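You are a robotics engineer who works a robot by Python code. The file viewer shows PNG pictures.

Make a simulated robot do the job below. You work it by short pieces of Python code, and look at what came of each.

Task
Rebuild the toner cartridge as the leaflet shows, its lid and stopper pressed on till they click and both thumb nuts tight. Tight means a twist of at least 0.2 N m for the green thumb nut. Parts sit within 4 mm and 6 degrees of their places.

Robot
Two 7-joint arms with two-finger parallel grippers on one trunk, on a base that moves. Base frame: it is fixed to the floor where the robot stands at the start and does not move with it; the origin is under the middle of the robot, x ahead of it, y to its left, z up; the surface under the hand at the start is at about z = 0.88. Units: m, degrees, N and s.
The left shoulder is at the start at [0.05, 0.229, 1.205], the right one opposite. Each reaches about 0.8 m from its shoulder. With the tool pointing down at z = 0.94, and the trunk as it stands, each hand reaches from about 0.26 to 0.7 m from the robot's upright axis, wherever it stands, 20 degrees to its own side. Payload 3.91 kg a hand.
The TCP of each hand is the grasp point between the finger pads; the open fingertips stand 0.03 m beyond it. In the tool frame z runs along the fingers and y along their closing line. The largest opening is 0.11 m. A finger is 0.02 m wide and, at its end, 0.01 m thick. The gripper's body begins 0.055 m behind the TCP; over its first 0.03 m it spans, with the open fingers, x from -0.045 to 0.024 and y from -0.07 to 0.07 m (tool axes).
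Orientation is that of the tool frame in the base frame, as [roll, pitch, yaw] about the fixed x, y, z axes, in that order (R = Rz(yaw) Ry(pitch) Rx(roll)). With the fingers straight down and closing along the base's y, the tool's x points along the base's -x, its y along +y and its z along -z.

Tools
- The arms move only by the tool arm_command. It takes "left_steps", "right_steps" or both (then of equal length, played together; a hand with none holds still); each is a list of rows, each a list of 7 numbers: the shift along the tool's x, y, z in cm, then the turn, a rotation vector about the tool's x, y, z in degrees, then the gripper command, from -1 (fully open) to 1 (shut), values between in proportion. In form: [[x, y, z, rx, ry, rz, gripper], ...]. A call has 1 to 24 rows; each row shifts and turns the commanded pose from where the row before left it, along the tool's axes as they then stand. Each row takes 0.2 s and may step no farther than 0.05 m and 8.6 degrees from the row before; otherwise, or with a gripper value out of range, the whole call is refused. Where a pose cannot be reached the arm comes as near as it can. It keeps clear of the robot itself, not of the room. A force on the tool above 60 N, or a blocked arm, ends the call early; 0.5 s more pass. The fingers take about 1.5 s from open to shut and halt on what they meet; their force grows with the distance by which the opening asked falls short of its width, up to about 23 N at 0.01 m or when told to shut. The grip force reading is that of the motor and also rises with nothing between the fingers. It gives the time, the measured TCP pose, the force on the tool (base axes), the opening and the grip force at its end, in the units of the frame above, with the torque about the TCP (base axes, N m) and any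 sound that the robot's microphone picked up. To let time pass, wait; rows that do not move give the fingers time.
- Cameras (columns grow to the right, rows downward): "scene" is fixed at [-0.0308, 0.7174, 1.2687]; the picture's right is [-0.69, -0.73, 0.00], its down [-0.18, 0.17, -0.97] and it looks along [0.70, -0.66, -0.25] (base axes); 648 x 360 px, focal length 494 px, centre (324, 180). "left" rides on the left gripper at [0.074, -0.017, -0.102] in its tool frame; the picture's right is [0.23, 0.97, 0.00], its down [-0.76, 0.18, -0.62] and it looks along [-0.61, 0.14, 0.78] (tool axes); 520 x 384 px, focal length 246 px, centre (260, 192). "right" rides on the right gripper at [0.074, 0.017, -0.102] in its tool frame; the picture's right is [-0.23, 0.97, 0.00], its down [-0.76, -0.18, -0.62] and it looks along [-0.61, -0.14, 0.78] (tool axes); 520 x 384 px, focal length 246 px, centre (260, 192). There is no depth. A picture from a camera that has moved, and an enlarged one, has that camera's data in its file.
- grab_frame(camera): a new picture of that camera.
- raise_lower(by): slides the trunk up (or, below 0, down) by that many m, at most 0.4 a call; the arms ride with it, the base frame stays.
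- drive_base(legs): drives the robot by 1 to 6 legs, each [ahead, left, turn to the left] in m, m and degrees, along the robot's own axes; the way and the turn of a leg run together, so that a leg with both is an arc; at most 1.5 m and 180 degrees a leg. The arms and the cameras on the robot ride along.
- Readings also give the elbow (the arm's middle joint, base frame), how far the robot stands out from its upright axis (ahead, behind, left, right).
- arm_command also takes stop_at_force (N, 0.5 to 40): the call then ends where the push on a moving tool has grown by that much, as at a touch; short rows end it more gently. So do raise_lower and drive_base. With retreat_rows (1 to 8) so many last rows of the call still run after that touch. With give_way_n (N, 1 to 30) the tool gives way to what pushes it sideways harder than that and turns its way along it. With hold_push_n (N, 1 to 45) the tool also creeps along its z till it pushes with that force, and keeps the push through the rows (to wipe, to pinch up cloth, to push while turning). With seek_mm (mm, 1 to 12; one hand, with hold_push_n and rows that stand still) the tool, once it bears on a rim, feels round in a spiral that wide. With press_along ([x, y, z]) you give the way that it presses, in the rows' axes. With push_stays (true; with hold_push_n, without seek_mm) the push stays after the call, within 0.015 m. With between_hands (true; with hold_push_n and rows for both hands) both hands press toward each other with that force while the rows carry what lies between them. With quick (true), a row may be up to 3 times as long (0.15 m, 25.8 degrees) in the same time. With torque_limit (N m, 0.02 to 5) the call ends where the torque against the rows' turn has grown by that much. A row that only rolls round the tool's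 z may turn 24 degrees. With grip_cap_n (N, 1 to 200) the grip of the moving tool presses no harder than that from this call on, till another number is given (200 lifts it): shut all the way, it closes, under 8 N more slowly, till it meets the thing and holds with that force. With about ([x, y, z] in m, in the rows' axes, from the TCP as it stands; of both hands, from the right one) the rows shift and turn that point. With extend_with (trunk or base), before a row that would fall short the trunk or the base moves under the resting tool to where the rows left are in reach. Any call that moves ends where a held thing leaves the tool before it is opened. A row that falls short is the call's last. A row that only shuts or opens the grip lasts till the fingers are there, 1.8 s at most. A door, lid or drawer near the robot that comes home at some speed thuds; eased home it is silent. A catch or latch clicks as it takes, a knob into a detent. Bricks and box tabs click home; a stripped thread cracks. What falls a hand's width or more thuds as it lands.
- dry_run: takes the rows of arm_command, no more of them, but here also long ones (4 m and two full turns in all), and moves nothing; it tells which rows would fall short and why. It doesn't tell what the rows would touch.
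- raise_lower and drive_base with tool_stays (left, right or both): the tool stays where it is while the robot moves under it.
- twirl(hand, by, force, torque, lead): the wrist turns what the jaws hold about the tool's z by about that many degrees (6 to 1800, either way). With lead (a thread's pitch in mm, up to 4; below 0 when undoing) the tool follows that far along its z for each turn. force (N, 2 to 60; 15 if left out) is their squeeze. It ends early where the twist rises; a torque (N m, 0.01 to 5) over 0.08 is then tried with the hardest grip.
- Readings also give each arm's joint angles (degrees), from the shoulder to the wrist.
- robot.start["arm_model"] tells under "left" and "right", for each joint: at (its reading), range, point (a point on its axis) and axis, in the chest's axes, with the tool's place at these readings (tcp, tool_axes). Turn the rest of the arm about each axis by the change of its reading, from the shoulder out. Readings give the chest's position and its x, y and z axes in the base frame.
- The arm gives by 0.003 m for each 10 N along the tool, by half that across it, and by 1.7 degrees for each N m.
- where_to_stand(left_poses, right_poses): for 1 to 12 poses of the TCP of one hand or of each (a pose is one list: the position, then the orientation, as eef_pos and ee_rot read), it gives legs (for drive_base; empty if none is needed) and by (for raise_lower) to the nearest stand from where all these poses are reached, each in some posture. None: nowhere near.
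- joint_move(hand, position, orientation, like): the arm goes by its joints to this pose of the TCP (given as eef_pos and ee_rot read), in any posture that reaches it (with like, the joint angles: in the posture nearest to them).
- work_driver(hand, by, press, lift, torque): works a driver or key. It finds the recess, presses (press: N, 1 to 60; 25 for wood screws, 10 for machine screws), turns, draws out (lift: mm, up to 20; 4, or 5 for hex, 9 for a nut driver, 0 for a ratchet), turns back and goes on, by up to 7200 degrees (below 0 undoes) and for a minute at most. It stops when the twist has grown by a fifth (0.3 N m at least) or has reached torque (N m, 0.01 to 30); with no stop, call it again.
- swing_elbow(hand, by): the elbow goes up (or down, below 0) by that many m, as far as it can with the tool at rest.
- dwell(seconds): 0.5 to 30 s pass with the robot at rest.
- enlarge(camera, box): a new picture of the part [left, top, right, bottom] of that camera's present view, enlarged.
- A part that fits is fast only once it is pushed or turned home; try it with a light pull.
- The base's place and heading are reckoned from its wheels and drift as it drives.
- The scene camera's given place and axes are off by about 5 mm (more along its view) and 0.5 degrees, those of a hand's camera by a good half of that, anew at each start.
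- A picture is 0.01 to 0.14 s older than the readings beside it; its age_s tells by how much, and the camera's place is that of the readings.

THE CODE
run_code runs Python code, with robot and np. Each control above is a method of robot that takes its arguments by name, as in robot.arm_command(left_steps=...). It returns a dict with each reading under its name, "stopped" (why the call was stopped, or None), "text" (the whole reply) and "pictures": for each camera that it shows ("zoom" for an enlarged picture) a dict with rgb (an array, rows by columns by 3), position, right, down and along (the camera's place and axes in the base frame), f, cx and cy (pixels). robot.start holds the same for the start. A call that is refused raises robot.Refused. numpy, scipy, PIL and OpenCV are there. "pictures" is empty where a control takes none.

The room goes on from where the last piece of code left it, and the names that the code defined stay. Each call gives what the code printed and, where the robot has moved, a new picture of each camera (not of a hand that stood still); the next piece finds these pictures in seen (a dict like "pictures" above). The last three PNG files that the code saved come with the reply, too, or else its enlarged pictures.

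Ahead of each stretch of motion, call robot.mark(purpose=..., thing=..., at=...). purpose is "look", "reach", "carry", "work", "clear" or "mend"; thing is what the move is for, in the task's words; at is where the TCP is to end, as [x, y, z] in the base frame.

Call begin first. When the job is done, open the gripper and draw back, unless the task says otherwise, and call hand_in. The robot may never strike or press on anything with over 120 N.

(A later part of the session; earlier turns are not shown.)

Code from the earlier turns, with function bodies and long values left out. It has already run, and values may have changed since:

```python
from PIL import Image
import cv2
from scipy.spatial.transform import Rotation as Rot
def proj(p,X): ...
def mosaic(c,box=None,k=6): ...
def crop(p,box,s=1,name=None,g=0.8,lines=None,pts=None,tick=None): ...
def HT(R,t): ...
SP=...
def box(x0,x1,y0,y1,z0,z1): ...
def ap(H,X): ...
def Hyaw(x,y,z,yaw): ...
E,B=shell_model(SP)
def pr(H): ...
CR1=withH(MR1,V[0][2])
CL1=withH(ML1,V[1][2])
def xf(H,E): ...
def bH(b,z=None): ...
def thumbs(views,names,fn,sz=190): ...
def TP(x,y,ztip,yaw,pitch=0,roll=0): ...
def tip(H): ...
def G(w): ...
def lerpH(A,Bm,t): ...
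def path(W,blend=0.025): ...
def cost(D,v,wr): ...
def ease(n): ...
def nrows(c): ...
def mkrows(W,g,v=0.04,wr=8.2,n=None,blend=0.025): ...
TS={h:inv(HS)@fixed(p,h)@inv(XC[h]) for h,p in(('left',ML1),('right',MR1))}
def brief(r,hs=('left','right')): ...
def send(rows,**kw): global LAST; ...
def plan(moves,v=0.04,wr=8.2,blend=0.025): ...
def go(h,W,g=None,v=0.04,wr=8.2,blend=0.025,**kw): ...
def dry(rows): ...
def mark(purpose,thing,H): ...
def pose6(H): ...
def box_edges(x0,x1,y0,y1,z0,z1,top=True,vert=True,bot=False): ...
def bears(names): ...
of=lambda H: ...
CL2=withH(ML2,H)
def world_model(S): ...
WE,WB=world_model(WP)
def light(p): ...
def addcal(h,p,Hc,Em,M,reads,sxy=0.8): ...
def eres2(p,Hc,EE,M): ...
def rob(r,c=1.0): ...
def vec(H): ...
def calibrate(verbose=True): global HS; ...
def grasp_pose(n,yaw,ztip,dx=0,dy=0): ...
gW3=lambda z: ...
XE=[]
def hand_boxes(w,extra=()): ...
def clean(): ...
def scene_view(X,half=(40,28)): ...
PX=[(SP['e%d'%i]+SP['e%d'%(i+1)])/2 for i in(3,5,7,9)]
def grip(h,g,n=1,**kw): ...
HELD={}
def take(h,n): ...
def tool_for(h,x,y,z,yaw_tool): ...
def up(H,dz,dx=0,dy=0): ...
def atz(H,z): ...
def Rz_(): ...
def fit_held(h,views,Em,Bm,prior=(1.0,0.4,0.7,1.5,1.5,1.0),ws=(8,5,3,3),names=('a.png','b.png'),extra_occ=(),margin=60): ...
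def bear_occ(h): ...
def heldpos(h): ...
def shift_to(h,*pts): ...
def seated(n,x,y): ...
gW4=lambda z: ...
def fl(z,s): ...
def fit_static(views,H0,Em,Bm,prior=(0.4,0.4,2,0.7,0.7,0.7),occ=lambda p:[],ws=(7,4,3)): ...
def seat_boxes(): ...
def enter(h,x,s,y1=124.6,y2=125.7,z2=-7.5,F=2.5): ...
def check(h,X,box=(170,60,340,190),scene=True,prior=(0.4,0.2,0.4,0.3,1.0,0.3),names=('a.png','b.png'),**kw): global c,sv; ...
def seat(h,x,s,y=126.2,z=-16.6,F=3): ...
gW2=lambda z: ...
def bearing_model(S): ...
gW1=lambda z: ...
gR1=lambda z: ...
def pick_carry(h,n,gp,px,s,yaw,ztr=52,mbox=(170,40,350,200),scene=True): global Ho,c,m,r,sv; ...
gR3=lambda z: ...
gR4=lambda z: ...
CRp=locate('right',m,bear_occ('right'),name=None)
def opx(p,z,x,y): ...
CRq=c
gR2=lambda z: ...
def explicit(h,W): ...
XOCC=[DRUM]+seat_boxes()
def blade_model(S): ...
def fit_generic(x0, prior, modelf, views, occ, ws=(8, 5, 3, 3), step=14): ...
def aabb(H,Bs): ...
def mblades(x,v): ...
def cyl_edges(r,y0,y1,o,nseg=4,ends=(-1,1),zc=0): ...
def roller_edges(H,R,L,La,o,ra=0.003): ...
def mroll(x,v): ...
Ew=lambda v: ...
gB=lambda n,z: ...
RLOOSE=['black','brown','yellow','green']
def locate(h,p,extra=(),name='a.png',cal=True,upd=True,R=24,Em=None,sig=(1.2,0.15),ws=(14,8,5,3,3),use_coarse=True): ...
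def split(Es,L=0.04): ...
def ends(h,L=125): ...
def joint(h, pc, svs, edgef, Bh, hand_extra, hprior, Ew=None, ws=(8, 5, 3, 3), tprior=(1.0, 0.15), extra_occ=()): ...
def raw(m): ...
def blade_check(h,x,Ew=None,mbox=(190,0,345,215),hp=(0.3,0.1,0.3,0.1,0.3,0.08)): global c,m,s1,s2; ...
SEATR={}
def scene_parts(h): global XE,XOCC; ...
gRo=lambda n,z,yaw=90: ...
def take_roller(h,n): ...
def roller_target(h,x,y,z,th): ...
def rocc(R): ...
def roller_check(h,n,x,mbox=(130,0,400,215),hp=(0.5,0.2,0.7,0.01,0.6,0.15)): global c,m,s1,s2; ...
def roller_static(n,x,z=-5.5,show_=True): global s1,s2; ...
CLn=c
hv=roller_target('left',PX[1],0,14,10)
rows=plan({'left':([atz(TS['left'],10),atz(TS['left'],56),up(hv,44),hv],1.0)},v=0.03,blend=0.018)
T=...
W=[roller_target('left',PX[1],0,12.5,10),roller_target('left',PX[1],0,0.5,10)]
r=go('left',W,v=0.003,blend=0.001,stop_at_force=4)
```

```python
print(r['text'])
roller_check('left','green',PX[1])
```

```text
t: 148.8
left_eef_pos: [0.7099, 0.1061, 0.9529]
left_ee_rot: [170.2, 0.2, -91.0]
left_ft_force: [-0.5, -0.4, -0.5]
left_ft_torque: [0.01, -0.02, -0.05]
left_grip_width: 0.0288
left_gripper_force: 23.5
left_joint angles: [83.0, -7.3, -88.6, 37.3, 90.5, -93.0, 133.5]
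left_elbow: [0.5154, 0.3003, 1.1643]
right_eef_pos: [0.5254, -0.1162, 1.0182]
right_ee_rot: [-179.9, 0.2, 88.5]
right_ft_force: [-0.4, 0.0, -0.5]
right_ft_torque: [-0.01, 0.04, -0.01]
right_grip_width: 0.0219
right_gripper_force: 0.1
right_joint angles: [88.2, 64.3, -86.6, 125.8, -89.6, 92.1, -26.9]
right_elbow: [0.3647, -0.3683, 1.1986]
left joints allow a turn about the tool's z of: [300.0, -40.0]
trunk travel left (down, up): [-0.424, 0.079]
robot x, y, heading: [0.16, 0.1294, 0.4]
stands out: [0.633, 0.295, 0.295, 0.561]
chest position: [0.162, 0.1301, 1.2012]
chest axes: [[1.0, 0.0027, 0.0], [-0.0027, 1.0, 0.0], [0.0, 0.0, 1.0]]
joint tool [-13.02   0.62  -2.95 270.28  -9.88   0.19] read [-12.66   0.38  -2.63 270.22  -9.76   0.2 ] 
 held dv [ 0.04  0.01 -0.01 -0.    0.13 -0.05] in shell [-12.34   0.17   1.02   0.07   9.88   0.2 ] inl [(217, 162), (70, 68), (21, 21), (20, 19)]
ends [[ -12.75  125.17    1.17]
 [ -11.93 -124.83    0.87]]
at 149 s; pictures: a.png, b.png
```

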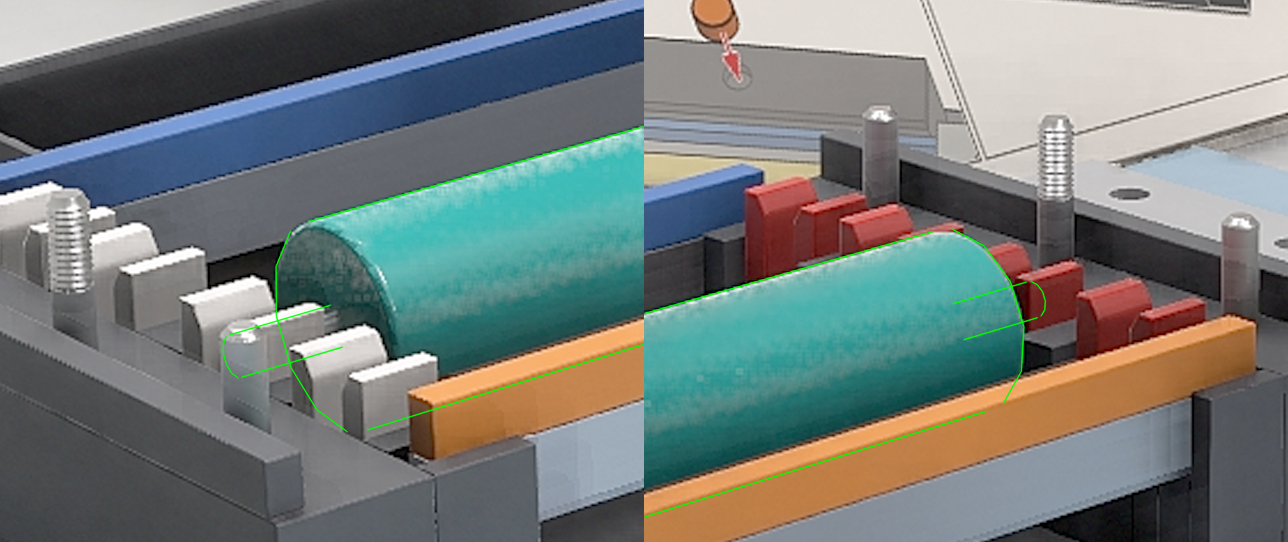

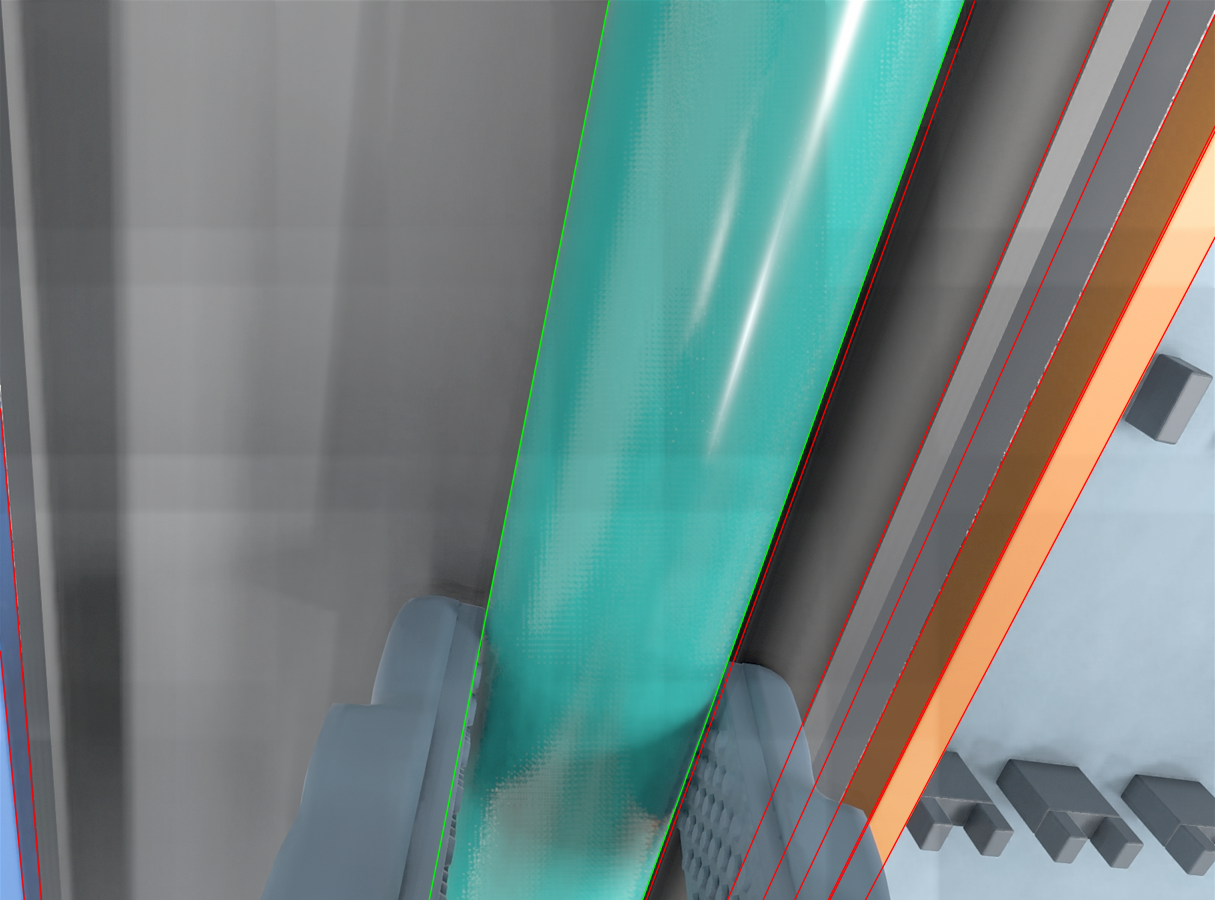

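```python
mark('clear','green drum',TS['left'])
r=grip('left',G(34))
x=roller_static('green',PX[1]);SEATR['green']=x
sp=scene_view([20,235,-28],half=(75,45))
crop(sp,[0,0,sp['rgb'].shape[1],sp['rgb'].shape[0]],1.4,'a.png',g=0.6)
```

```text
t 149.5 stopped None
  left read [-12.89  -0.01  -2.32 270.14  -9.82   0.19] est [-13.02   0.62  -2.95 270.28  -9.88   0.19] F [0.6, 0.4, -1.0] T [-0.01, 0.02, 0.03] w 0.034 gf 0.0 q [83.0, -7.3, -88.6, 37.2, 90.5, -93.1, 133.5]
  ["left joints allow a turn about the tool's z of: [300.0, -40.0]"]
[-13.04   0.14  -4.79  -0.01   0.05] 
 sd [0.39 0.5  0.2  0.11 0.17] [(20, 20), (21, 21)]
at 150 s; pictures: scene, left, b.png, a.png
```

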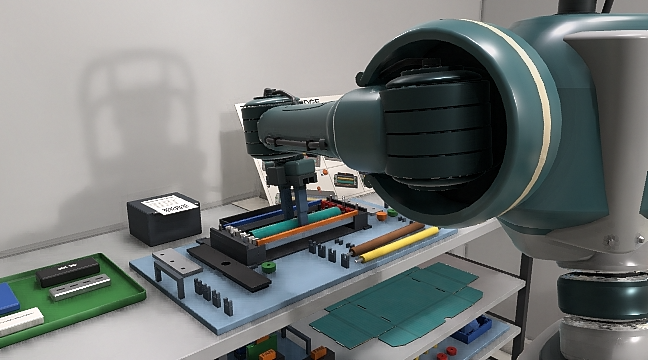

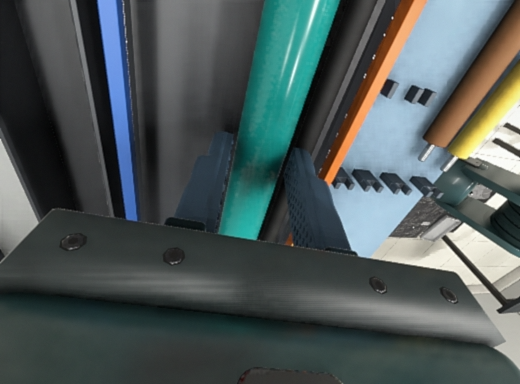

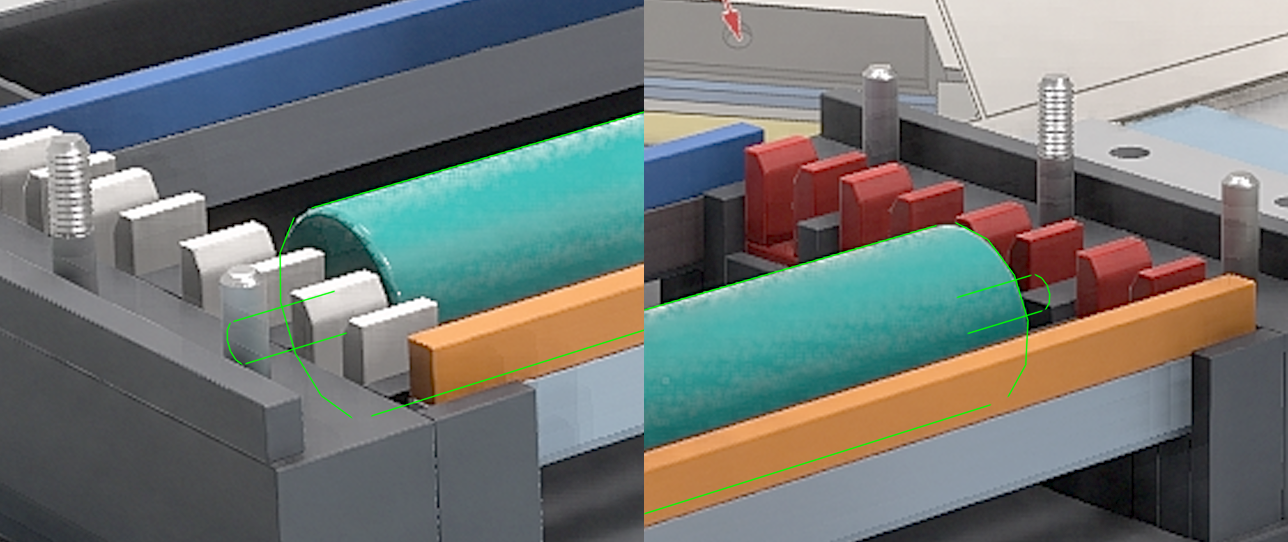

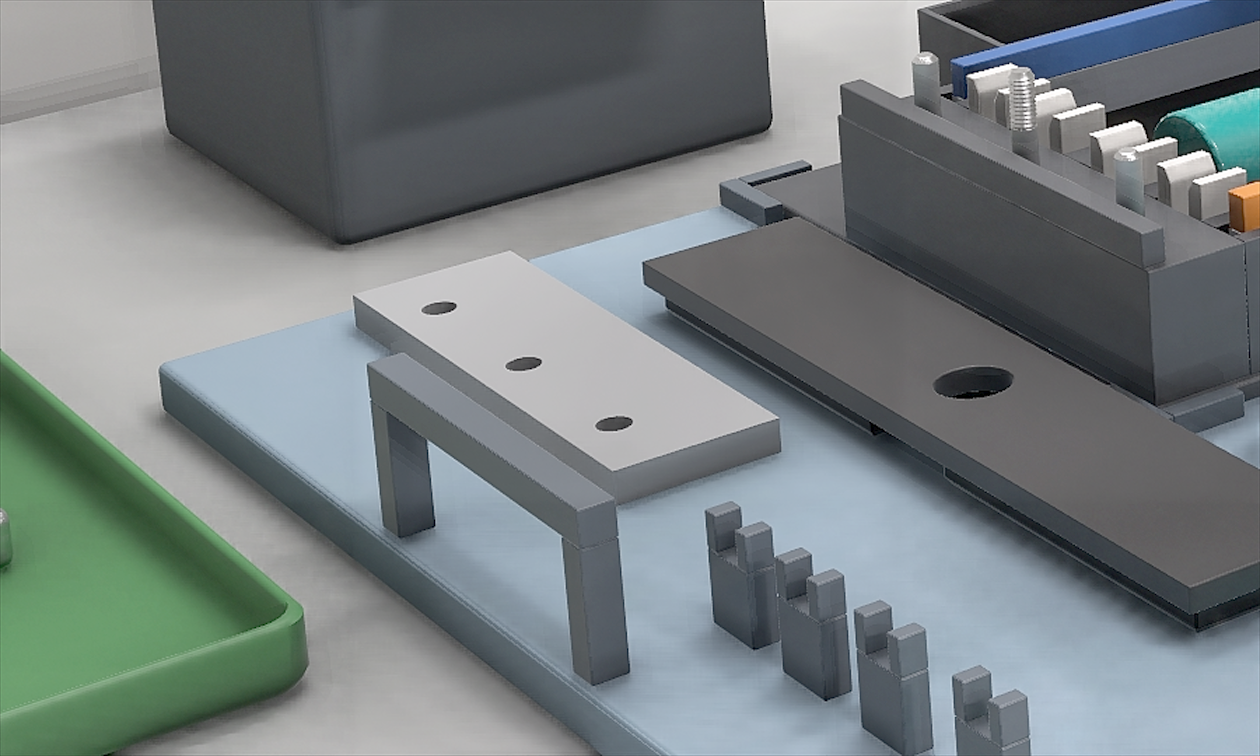

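```python
for b in WB: print((b[0]*1000).round(1),(b[1]*1000).round(1))
for n in ['CS','CR1','CL1','CL2','CRp','CRq','CLn','cr1','cr2']:
    v=globals()[n];print(n,v['rgb'].shape,(v['position']*1000).round(0),proj(v,np.array([43,241,-28])/1000).round(0),proj(v,np.array([43,-241,-28])/1000).round(0))
```

```text
[ -88.1 -297.7   -5.7] [   3.6 -290.1    0.3]
[ -88.1 -297.7  -35.2] [ -80.1 -290.1    0.3]
[  -4.4 -297.7  -35.2] [   3.6 -290.1    0.3]
[-88.1 290.9  -5.7] [  3.6 298.5   0.3]
[-88.1 290.9 -35.2] [-80.1 298.5   0.3]
[ -4.4 290.9 -35.2] [  3.6 298.5   0.3]
[-186.2  263.8  -35.2] [-170.5  269.4  -19.2]
[-186.2  263.8  -35.2] [-182.5  269.4  -12.2]
[-174.2  263.8  -35.2] [-170.5  269.4  -12.2]
[-152.2  263.8  -35.2] [-136.4  269.4  -19.2]
[-152.2  263.8  -35.2] [-148.5  269.4  -12.2]
[-140.2  263.8  -35.2] [-136.4  269.4  -12.2]
[-123.1  263.8  -35.2] [-107.4  269.4  -19.2]
[-123.1  263.8  -35.2] [-119.4  269.4  -12.2]
[-111.1  263.8  -35.2] [-107.4  269.4  -12.2]
[-96.  263.8 -35.2] [-80.3 269.4 -19.2]
[-96.  263.8 -35.2] [-92.3 269.4 -12.2]
[-84.  263.8 -35.2] [-80.3 269.4 -12.2]
[-186.2   21.3  -35.2] [-170.5   26.9  -19.2]
[-186.2   21.3  -35.2] [-182.5   26.9  -12.2]
[-174.2   21.3  -35.2] [-170.5   26.9  -12.2]
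[-152.2   21.3  -35.2] [-136.4   26.9  -19.2]
[-152.2   21.3  -35.2] [-148.5   26.9  -12.2]
[-140.2   21.3  -35.2] [-136.4   26.9  -12.2]
[-123.1   21.3  -35.2] [-107.4   26.9  -19.2]
[-123.1   21.3  -35.2] [-119.4   26.9  -12.2]
[-111.1   21.3  -35.2] [-107.4   26.9  -12.2]
[-96.   21.3 -35.2] [-80.3  26.9 -19.2]
[-96.   21.3 -35.2] [-92.3  26.9 -12.2]
[-84.   21.3 -35.2] [-80.3  26.9 -12.2]
CS (1050, 2100, 3) [-765.  603.  339.] [337. 542.] [1433.  214.]
CR1 (1536, 3120, 3) [-141.  -42.  327.] [2857.  631.] [993. 983.]
CL1 (1536, 1980, 3) [-284.  230.  330.] [1337. 1235.] [-411.  897.]
CL2 (1200, 1620, 3) [-135.  288.  230.] [1186.  892.] [-600. 1220.]
CRp (1440, 1800, 3) [ -52. -108.  130.] [5542.  148.] [ 754. 1132.]
CRq (1110, 1380, 3) [-107. -170.  132.] [4497.  521.] [ 301. 1242.]
CLn (1200, 2160, 3) [-164.   74.  134.] [-433. 1054.] [3332. 7207.]
cr1 (384, 520, 3) [-300. -174.  327.] [891. 233.] [252. 331.]
cr2 (384, 520, 3) [-300. -174.  327.] [538. 310.] [-63. 402.]
at 150 s; pictures: none, as the robot has not moved
```

```python
def circ(x,y,z,r,n=10,a0=0,a1=360):
    an=np.radians(np.linspace(a0,a1,n+1));rr=r/np.cos((an[1]-an[0])/2)**0.85
    P=[np.array([x+rr*np.cos(a),y+rr*np.sin(a),z])/1000 for a in an];return list(zip(P,P[1:]))
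# plate frame: origin at the middle hole on the top face, y outward
PL=dict(L=126.,yo=11.,yi=-27.,T=8.,r=3.6,p=42.)
def plate_model(P,s):
    e=split(box_edges(-P['L']/2,P['L']/2,s*P['yi'],s*P['yo'],-P['T'],0,bot=True),0.03)
    for x in(-P['p'],0,P['p']): e+=circ(x,0,0,P['r'])
    return e,[box(-P['L']/2+.3,P['L']/2-.3,s*(P['yi']+.3),s*(P['yo']-.3),-P['T']+.3,-.3)]
def mplate(s):
    def f(x,v):
        P=dict(L=x[4],yo=x[5],yi=x[6],T=x[7],r=x[8],p=x[9]);e,b=plate_model(P,s);H=Hyaw(x[0]/1000,x[1]/1000,x[2]/1000,x[3])
        return xf(H,e),[box(x[0]-P['L']/2+1,x[0]+P['L']/2-1,x[1]+s*(P['yi']+1),x[1]+s*(P['yo']-1),x[2]-P['T']+.5,x[2]-.5)]
    return f
VL=[(sp,None),(CL1,('left',0.02)),(CL2,('left',0.02)),(CR1,('right',0.02))]
xl=fit_generic([43,249,-28,0,126,11,-27,8,3.6,42],[3,3,2,2,2,1,1,1,.5,.3],mplate(1),VL,B+WB,ws=(16,10,6,4,3),step=6)
ims=[]
for v,_ in VL:
    e=mplate(1)(xl,v)[0];uv=proj(v,np.array([a for a,b in e]));c0=uv.mean(0);hw=max(uv.max(0)-uv.min(0))/2+30
    ims.append(cv2.resize(crop(v,[c0[0]-hw,c0[1]-hw,c0[0]+hw,c0[1]+hw],600/(2*hw),lines=e,g=0.7),(600,600)))
Image.fromarray(np.vstack([np.hstack(ims[:2]),np.hstack(ims[2:])])).save('a.png')
```

```text
[ 42.99 248.49 -28.02  -0.02 126.14  10.98 -27.07   7.75   3.65  42.04] 
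 sd [0.04 0.05 0.04 0.04 0.1  0.06 0.06 0.08 0.03 0.06] [(133, 133), (0, 0), (131, 129), (261, 255)]
at 150 s; pictures: a.png
```

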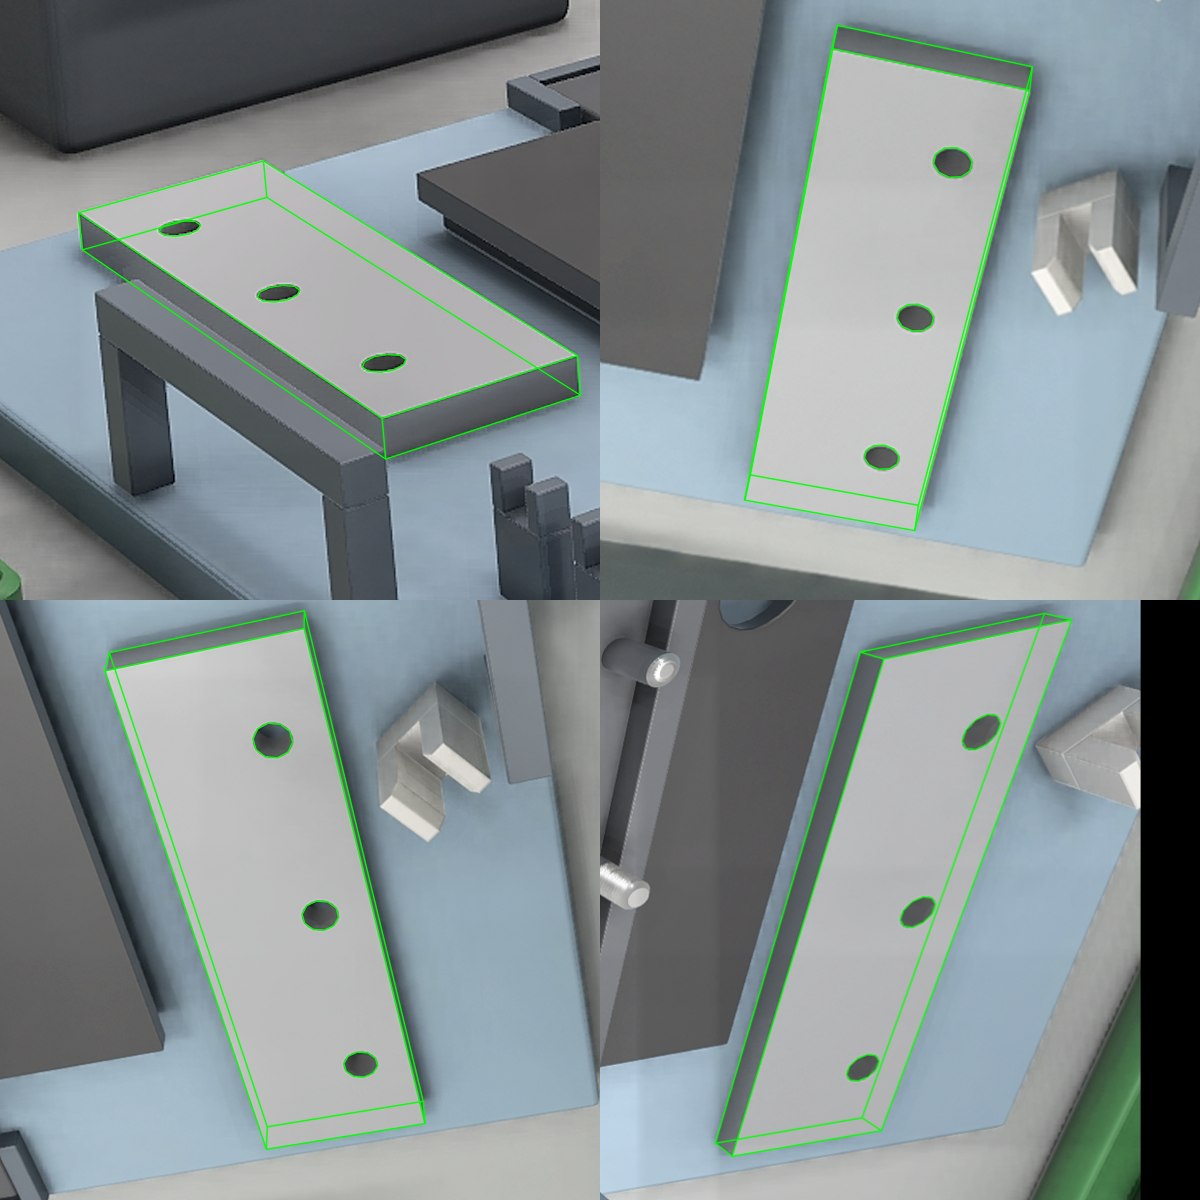

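```python
PL=dict(L=126.1,yo=11.,yi=-27.05,T=7.9,r=3.65,p=42.)
def overlay(VV,ef,name='a.png',m=30,S=600,g=0.7):
    ims=[]
    for v in VV:
        e=ef(v);uv=proj(v,np.array([a[0] for a in e]+[a[1] for a in e]));c0=(uv.max(0)+uv.min(0))/2;hw=max(uv.max(0)-uv.min(0))/2+m
        ims.append(cv2.resize(crop(v,[c0[0]-hw,c0[1]-hw,c0[0]+hw,c0[1]+hw],S/(2*hw),lines=e,g=g),(S,S)))
    if len(ims)>2 and len(ims)%2: ims.append(ims[0]*0)
    Image.fromarray(np.hstack(ims) if len(ims)<=2 else np.vstack([np.hstack(ims[:len(ims)//2]),np.hstack(ims[len(ims)//2:])])).save(name)
VR=[(CRp,('right',0.02)),(CRq,('right',0.02)),(CR1,('right',0.02))]
xr=fit_generic([43,-248.7,-28,0,126.1,11,-27.05,7.9,3.65,42],[3,3,.3,2,.2,.1,.1,.1,.1,.1],mplate(-1),VR,B+WB,ws=(16,10,6,4,3),step=6)
overlay([v for v,_ in VR],lambda v:mplate(-1)(xr,v)[0])
PLATE={'left':Hyaw(xl[0]/1000,xl[1]/1000,xl[2]/1000,xl[3]),'right':Hyaw(xr[0]/1000,xr[1]/1000,xr[2]/1000,xr[3])}
```

```text
[  43.17 -248.81  -27.89   -0.07  126.24   11.02  -27.1     7.81    3.71   42.09] 
 sd [0.07 0.09 0.1  0.03 0.1  0.05 0.05 0.05 0.03 0.05] [(237, 235), (40, 40), (165, 91)]
at 150 s; pictures: a.png
```

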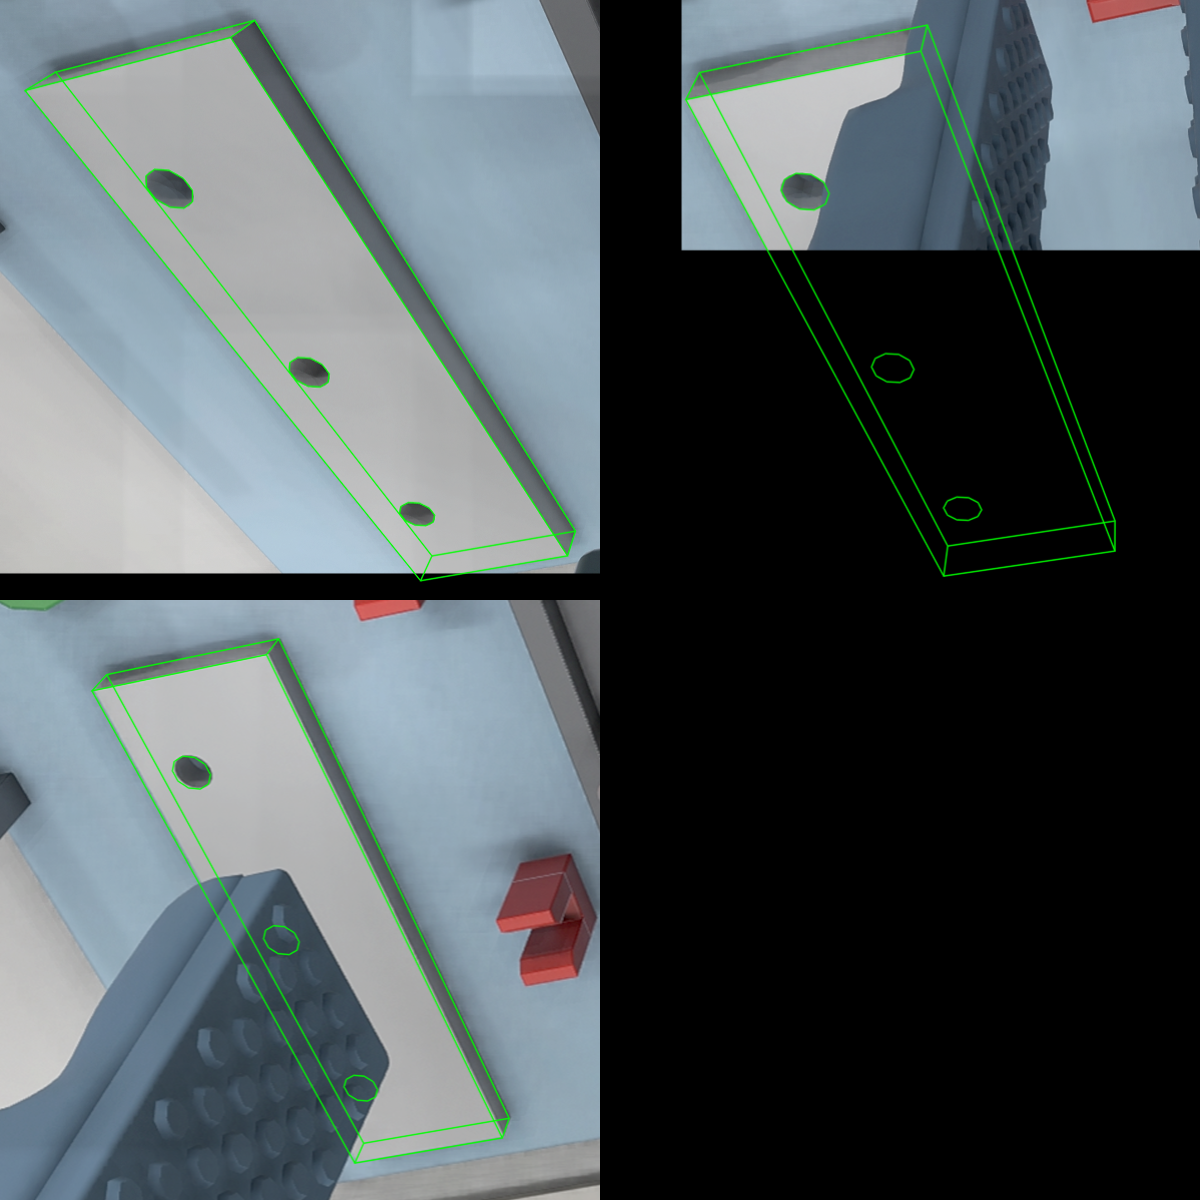

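```python
sl=scene_view([-45,187,-28],half=(75,45))
def lid_model(L,Wd,T,hx,hy,r):
    # origin: middle of the top face, long side along x
    return split(box_edges(-L/2,L/2,-Wd/2,Wd/2,-T,0,bot=True),0.03)+circ(hx,hy,0,r,14),[box(-L/2+.3,L/2-.3,-Wd/2+.3,Wd/2-.3,-T+.3,-.3)]
def mlid(x,v):
    e,b=lid_model(*x[4:10]);H=Hyaw(x[0]/1000,x[1]/1000,x[2]/1000,x[3])
    return xf(H,e),[box(x[0]-x[4]/2+1,x[0]+x[4]/2-1,x[1]-x[5]/2+1,x[1]+x[5]/2-1,x[2]-x[6]+.3,x[2]-.3)]
VD=[(sl,None),(CL1,None),(CL2,None),(CR1,None),(CLn,('left',0.02))]
xd=fit_generic([-41,187,-26,0,220,40,6,0,0,8.5],[3,3,2,1,2,1,2,3,1,1],mlid,VD,B+WB,ws=(16,10,6,4,3),step=6)
overlay([v for v,_ in VD[:4]],lambda v:mlid(xd,v)[0],S=700,g=0.55)
```

```text
[-42.46 187.82 -23.12  -0.02 219.88  39.96   5.92  -0.01   0.06   8.4 ] 
 sd [0.05 0.01 0.03 0.01 0.1  0.03 0.06 0.07 0.05 0.03] [(205, 198), (307, 240), (292, 276), (134, 131), (154, 132)]
at 150 s; pictures: a.png
```

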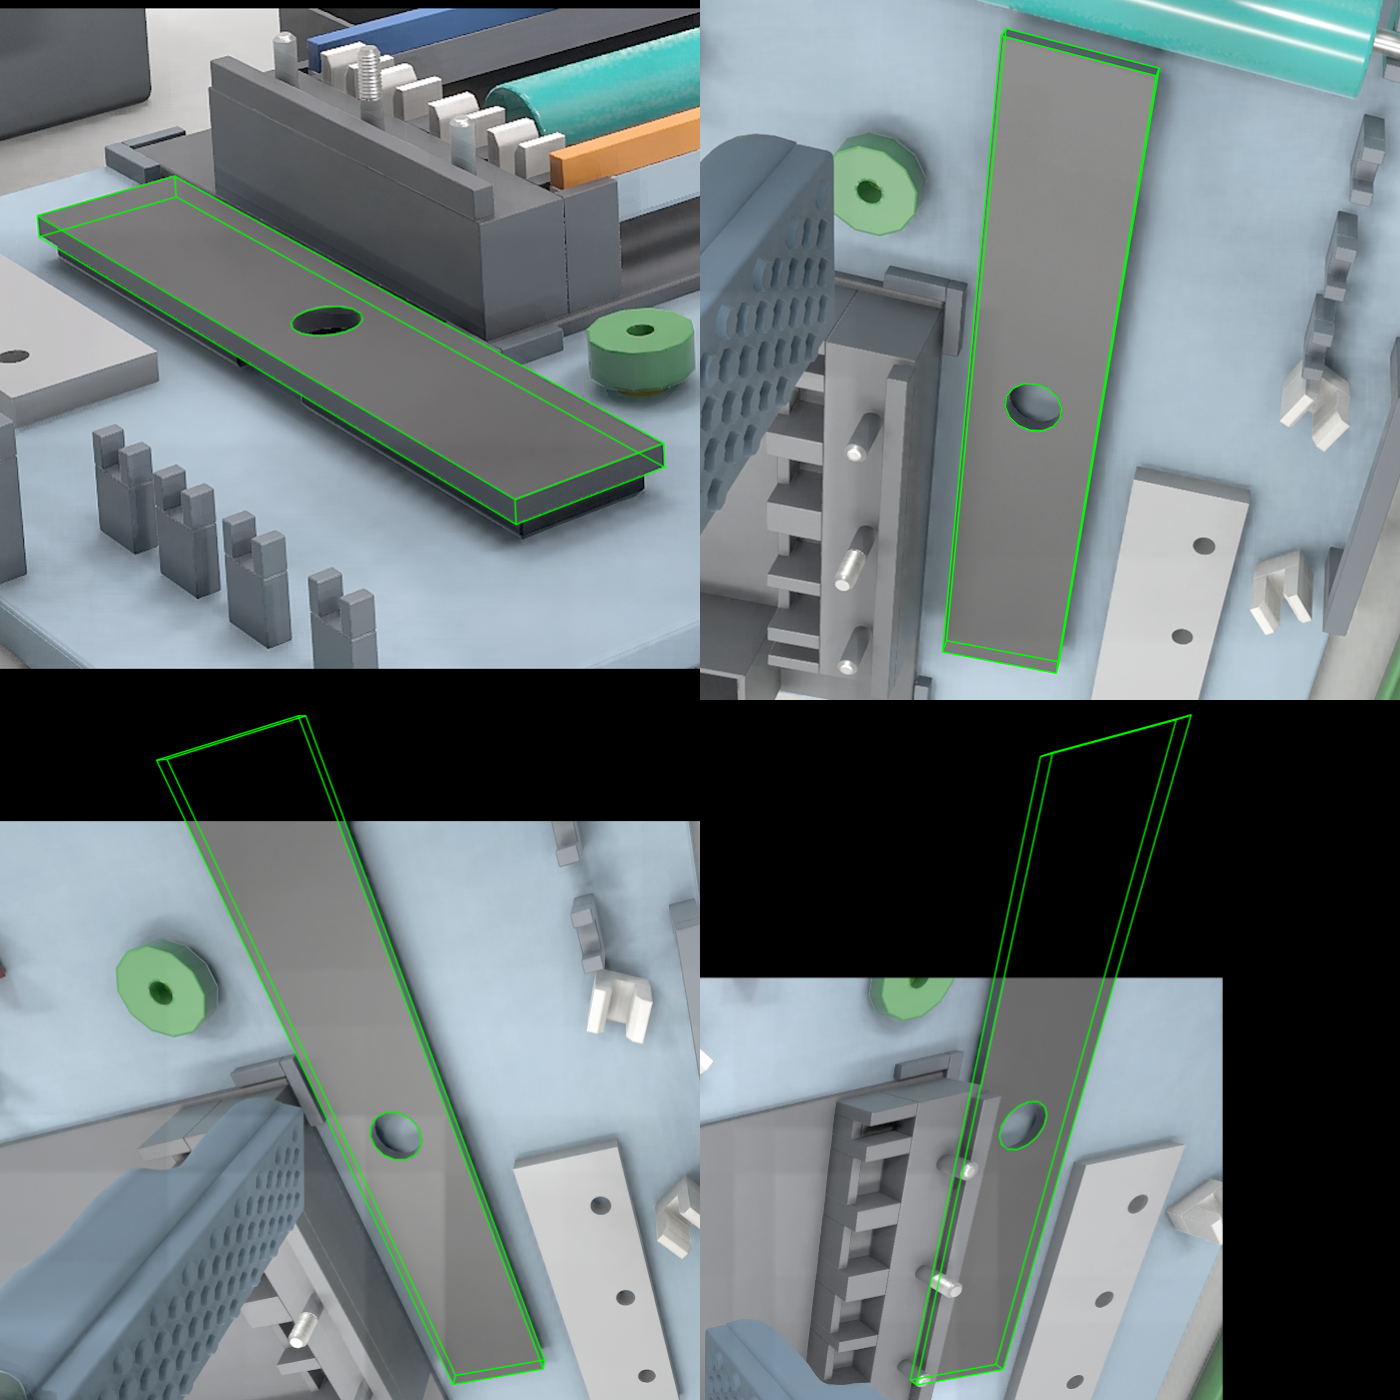

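```python
LID=Hyaw(xd[0]/1000,xd[1]/1000,xd[2]/1000,xd[3]);LIDE,LIDB=lid_model(220,40,6,0,0,8.4)
PE={s:plate_model(PL,1 if s=='left' else -1) for s in('left','right')}
STAT={'lid':(xf(LID,LIDE),aabb(LID,LIDB))}
for s in PE: STAT['plate'+s]=(xf(PLATE[s],PE[s][0]),aabb(PLATE[s],PE[s][1]))
_sp=scene_parts
def scene_parts(h):
    global XE,XOCC
    _sp(h)
    for e,b in STAT.values(): XE+=e;XOCC+=b
def gPl(s,z,off=10):
    c=ap(PLATE[s],np.array([off,(1 if s=='left' else -1)*(PL['yo']+PL['yi'])/2,0])/1000)*1000
    return TP(c[0],c[1],z,180+np.degrees(np.arctan2(PLATE[s][1,0],PLATE[s][0,0])))
T=TS['left'];W0=T@HT(np.eye(3),np.array([0,0,-0.03]))
WL=[W0,TP(0,40,62,260),TP(50,225,58,185),gPl('left',-8)]
hy=gRo('yellow',-5)
rows=plan({'left':(WL,G(41.2)),'right':([atz(up(hy,0,0,-15),30),hy],G(22))},v=0.04,blend=0.02)
T=TS['left'].copy()
for row in rows['left']:
    T=T@HT(Rot.from_rotvec(np.radians(row[3:6])).as_matrix(),np.array(row[:3])/100);print(tip(T),round(row[6],2))
dry(rows)
```

```text
[-10.09   0.6   13.87 270.27  -9.87   0.19] 0.25
[ -4.84  15.87  40.15 266.32  -6.07  -0.09] 0.25
[ -0.33  37.4   56.89 260.27  -1.39  -0.09] 0.25
[  4.84  57.88  61.58 252.75  -0.01  -0.  ] 0.25
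[  9.97  76.89  61.2  245.05   0.     0.  ] 0.25
[ 15.1   95.88  60.79 237.35   0.     0.  ] 0.25
[ 20.23 114.87  60.38 229.65  -0.     0.  ] 0.25
[ 25.37 133.86  59.97 221.95  -0.     0.  ] 0.25
[ 30.5  152.85  59.56 214.25   0.     0.  ] 0.25
[ 35.63 171.84  59.15 206.55  -0.     0.  ] 0.25
[ 40.77 190.83  58.74 198.85  -0.     0.  ] 0.25
[ 45.9  209.84  58.06 191.15   0.     0.  ] 0.25
[ 50.69 228.64  41.77 183.83   0.     0.  ] 0.25
[ 52.23 236.57   8.61 181.24  -0.     0.  ] 0.25
[ 52.98 240.46  -8.   179.98   0.     0.  ] 0.25
15 rows: every row is in reach
at 150 s; pictures: scene
```

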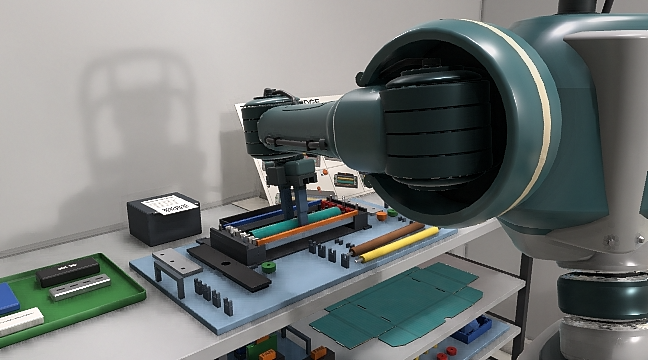

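```python
for row in rows['left'][:2]: row[6]=G(34)
mark('reach','yellow roller',hy)
r=send(rows);HELD['left']=None
scene_parts('right');m=mosaic('right',[90,0,430,200]);c=locate('right',m)
```

```text
t 153.0 stopped None
  left read [ 51.19 239.72  -7.04 180.04   0.41   0.08] est [ 52.98 240.46  -8.   179.98   0.     0.  ] F [-0.3, -0.5, 0.5] T [0.02, -0.01, 0.03] w 0.0417 gf 0.0 q [83.0, 23.7, -89.1, 51.2, 86.5, -84.3, 26.2]
  right read [-186.13 -122.48   -0.76   89.64    0.12    0.21] est [-188.02 -122.48   -5.     90.04    0.      0.  ] F [0.7, -0.7, -0.6] T [-0.02, -0.02, 0.0] w 0.0219 gf 0.1 q [81.5, 44.3, -92.6, 121.6, -99.7, 86.1, -10.7]
  ["left joints allow a turn about the tool's z of: [190.0, -140.0]", "right joints allow a turn about the tool's z of: [180.0, -160.0]"]
locate right n 153 inl 153 med 0.11 coarse 3.84 
  vision [-187.66 -120.95   -2.4    89.81    0.16    0.18] 
  pred   [-188.02 -122.48   -5.     90.04    0.      0.  ] 
  read   [-186.92 -122.22   -1.62   89.77    0.14    0.21] sd [0.98 0.15 0.16 0.15 0.11 0.02]
at 153 s; pictures: scene, right, left, a.png
```

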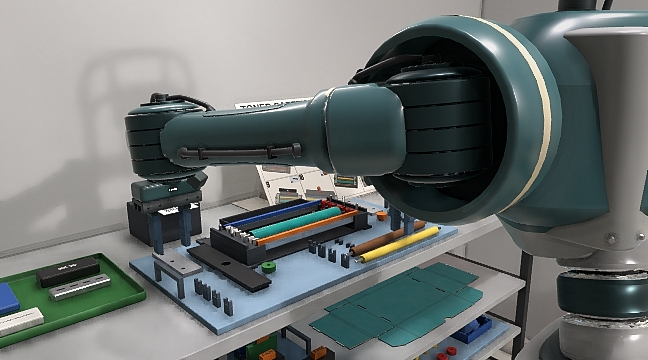

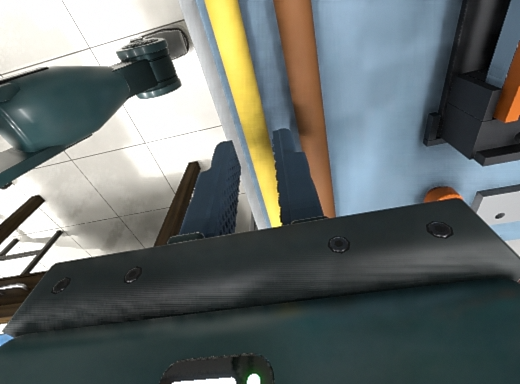

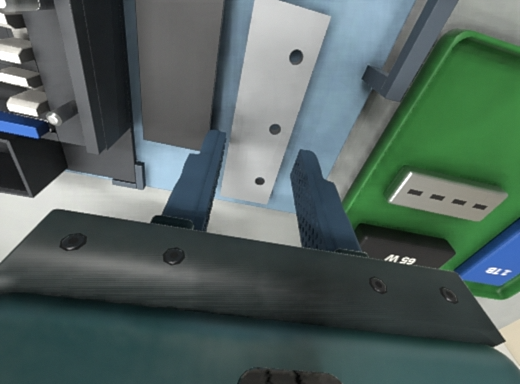

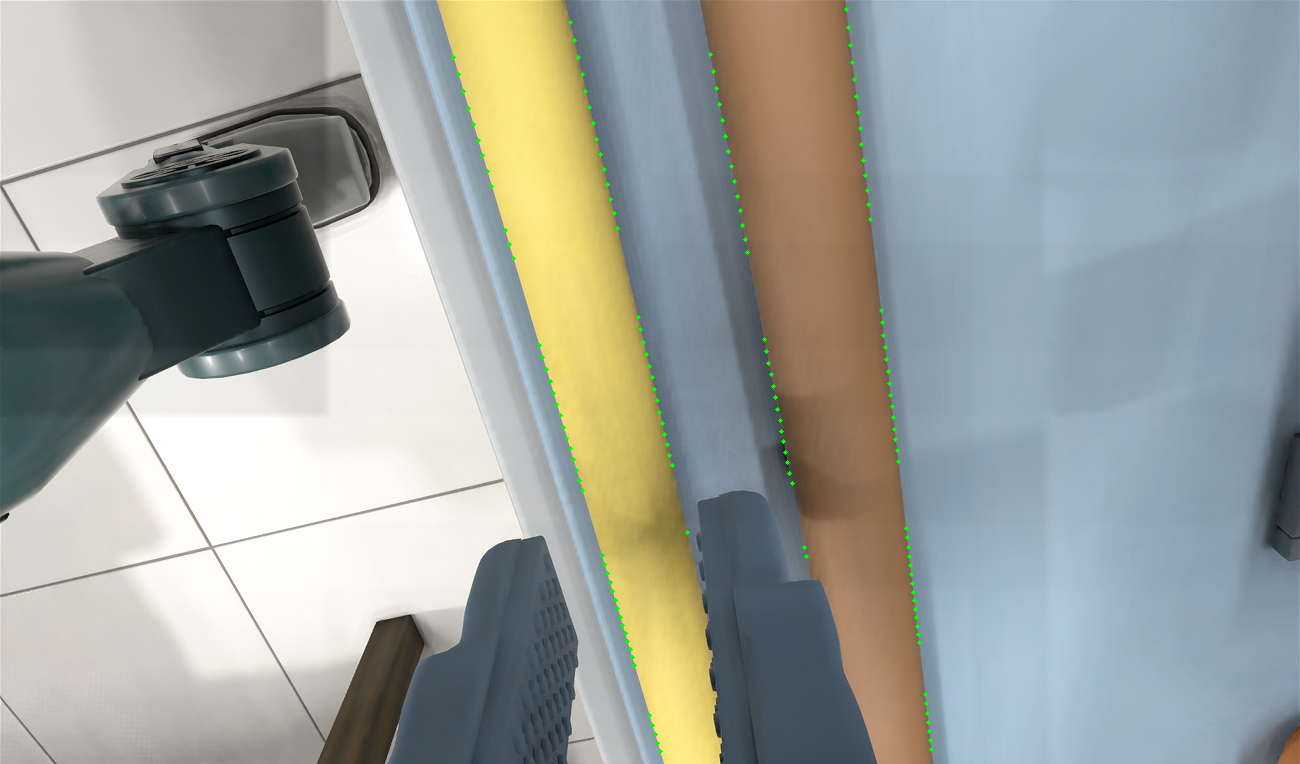

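```python
g=gRo('yellow',-30.9);mark('reach','yellow roller',g)
r=go('right',[atz(g,-16),g],v=0.006,blend=0.004,stop_at_force=4.5)
m=mosaic('right',[170,0,520,215]);c=locate('right',m)
```

```text
t 154.7 stopped None
  right read [-188.24 -124.63  -31.26   89.74   -0.18    0.01] est [-188.02 -122.48  -30.9    90.04    0.      0.  ] F [-0.9, 0.2, 0.0] T [-0.01, 0.02, -0.01] w 0.0219 gf 0.0 q [78.1, 44.5, -94.7, 120.6, -104.2, 83.1, -11.2]
  ["right joints allow a turn about the tool's z of: [190.0, -160.0]"]
locate right n 155 inl 153 med 0.21 coarse 3.77 
  vision [-187.87 -124.16  -31.61   89.83    0.17   -0.08] 
  pred   [-188.02 -122.48  -30.9    90.04    0.      0.  ] 
  read   [-187.44 -124.94  -31.88   89.75   -0.18   -0.06] sd [0.08 0.03 0.09 0.05 0.09 0.02]
at 155 s; pictures: scene, right, a.png
```

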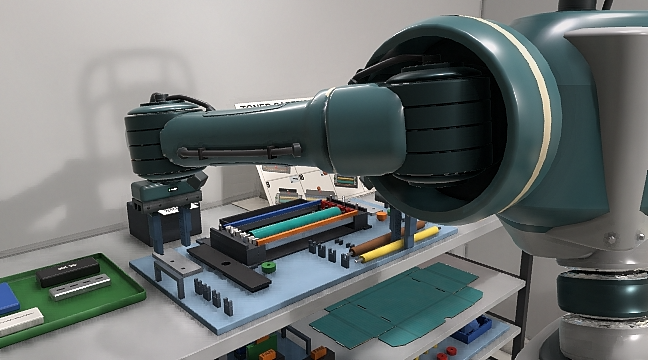

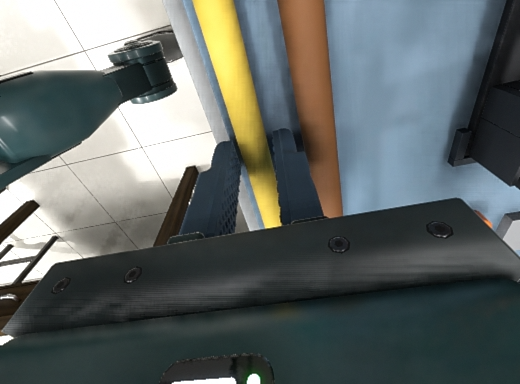

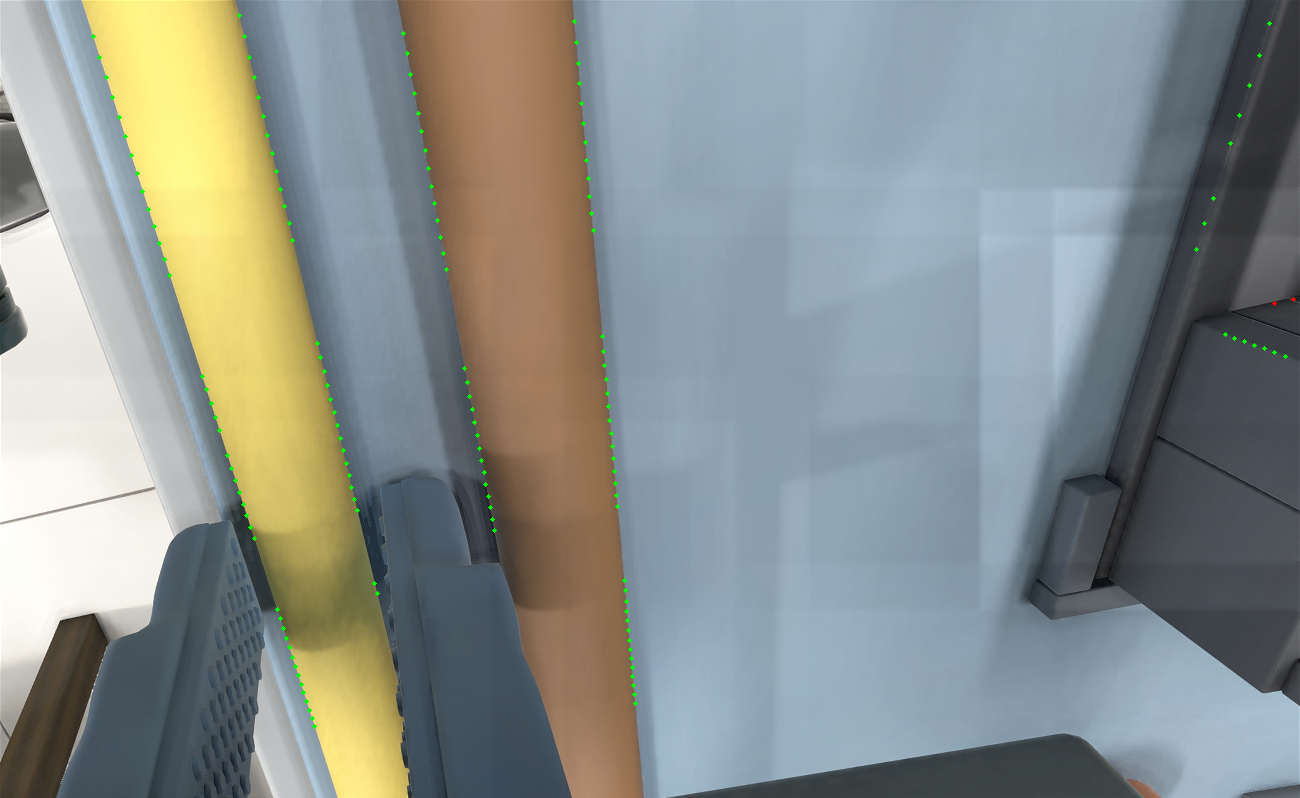

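```python
r=grip('right',1.0)
RLOOSE.remove('yellow');scene_parts('right')
m=mosaic('right',[170,0,520,215]);c=locate('right',m,extra=rocc(8))
take_roller('right','yellow')
hv=roller_target('right',PX[3],0,14.5,-25);print(tip(hv))
W=[atz(TS['right'],52),up(hv,40),hv]
rows=plan({'right':(W,1.0)},v=0.035,blend=0.02)
def trace(rows,h):
    T=TS[h].copy()
    for row in rows[h]:
        T=T@HT(Rot.from_rotvec(np.radians(row[3:6])).as_matrix(),np.array(row[:3])/100)
        print(tip(T),((T@HELD[h])[:3,3]*1000).round(1) if HELD[h] is not None else '',round(row[6],2))
trace(rows,'right');dry(rows)
```

```text
t 155.3 stopped None
  right read [-188.14 -124.57  -31.26   89.74   -0.18   -0.09] est [-187.87 -124.16  -31.61   89.83    0.17   -0.08] F [0.4, -0.3, 1.2] T [0.02, -0.02, 0.0] w 0.0148 gf 22.6 q [78.1, 44.5, -94.6, 120.6, -104.2, 83.1, -11.2]
  ["right joints allow a turn about the tool's z of: [190.0, -160.0]"]
locate right n 83 inl 80 med 0.15 coarse 5.01 
  vision [-187.72 -124.2   -32.03   89.84   -0.01   -0.12] 
  pred   [-187.87 -124.16  -31.61   89.83    0.17   -0.08] 
  read   [-187.33 -124.89  -31.84   89.75   -0.18   -0.11] sd [0.13 0.03 0.24 0.09 0.13 0.04]
as seen [  1.73  -0.3   26.06 179.88  -0.01  89.8 ]
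[ 40.72  -1.72  10.93  90.05 -25.    -0.11]
[-187.72 -124.2   -16.88   89.84   -0.01   -0.12] [-187.7 -122.5  -12.9] 1.0
[-187.72 -124.2    13.41   89.84   -0.01   -0.12] [-187.7 -122.5   17.4] 1.0
[-183.98 -122.2    45.86   89.84   -0.41   -0.12] [-184.  -120.5   49.8] 1.0
[-154.76 -106.57   51.5    89.87   -3.61   -0.12] [-155.  -104.8   55.4] 1.0
[-124.03  -90.12   51.14   89.9    -6.96   -0.12] [-124.5  -88.4   55.1] 1.0
[-93.32 -73.67  50.89  89.93 -10.32  -0.12] [-94.  -72.   54.8] 1.0
[-62.63 -57.22  50.73  89.95 -13.68  -0.12] [-63.6 -55.5  54.6] 1.0
[-31.96 -40.77  50.67  89.98 -17.03  -0.12] [-33.1 -39.1  54.4] 1.0
[ -1.32 -24.32  50.71  90.01 -20.39  -0.11] [ -2.7 -22.6  54.4] 1.0
[ 29.22  -7.91  50.06  90.04 -23.74  -0.11] [27.6 -6.2 53.7] 1.0
[ 40.72  -1.72  26.07  90.05 -25.    -0.11] [39.1 -0.  29.6] 1.0
[ 40.72  -1.72  10.93  90.05 -25.    -0.11] [39.1 -0.  14.5] 1.0
12 rows: every row is in reach
at 155 s; pictures: scene, right, a.png
```

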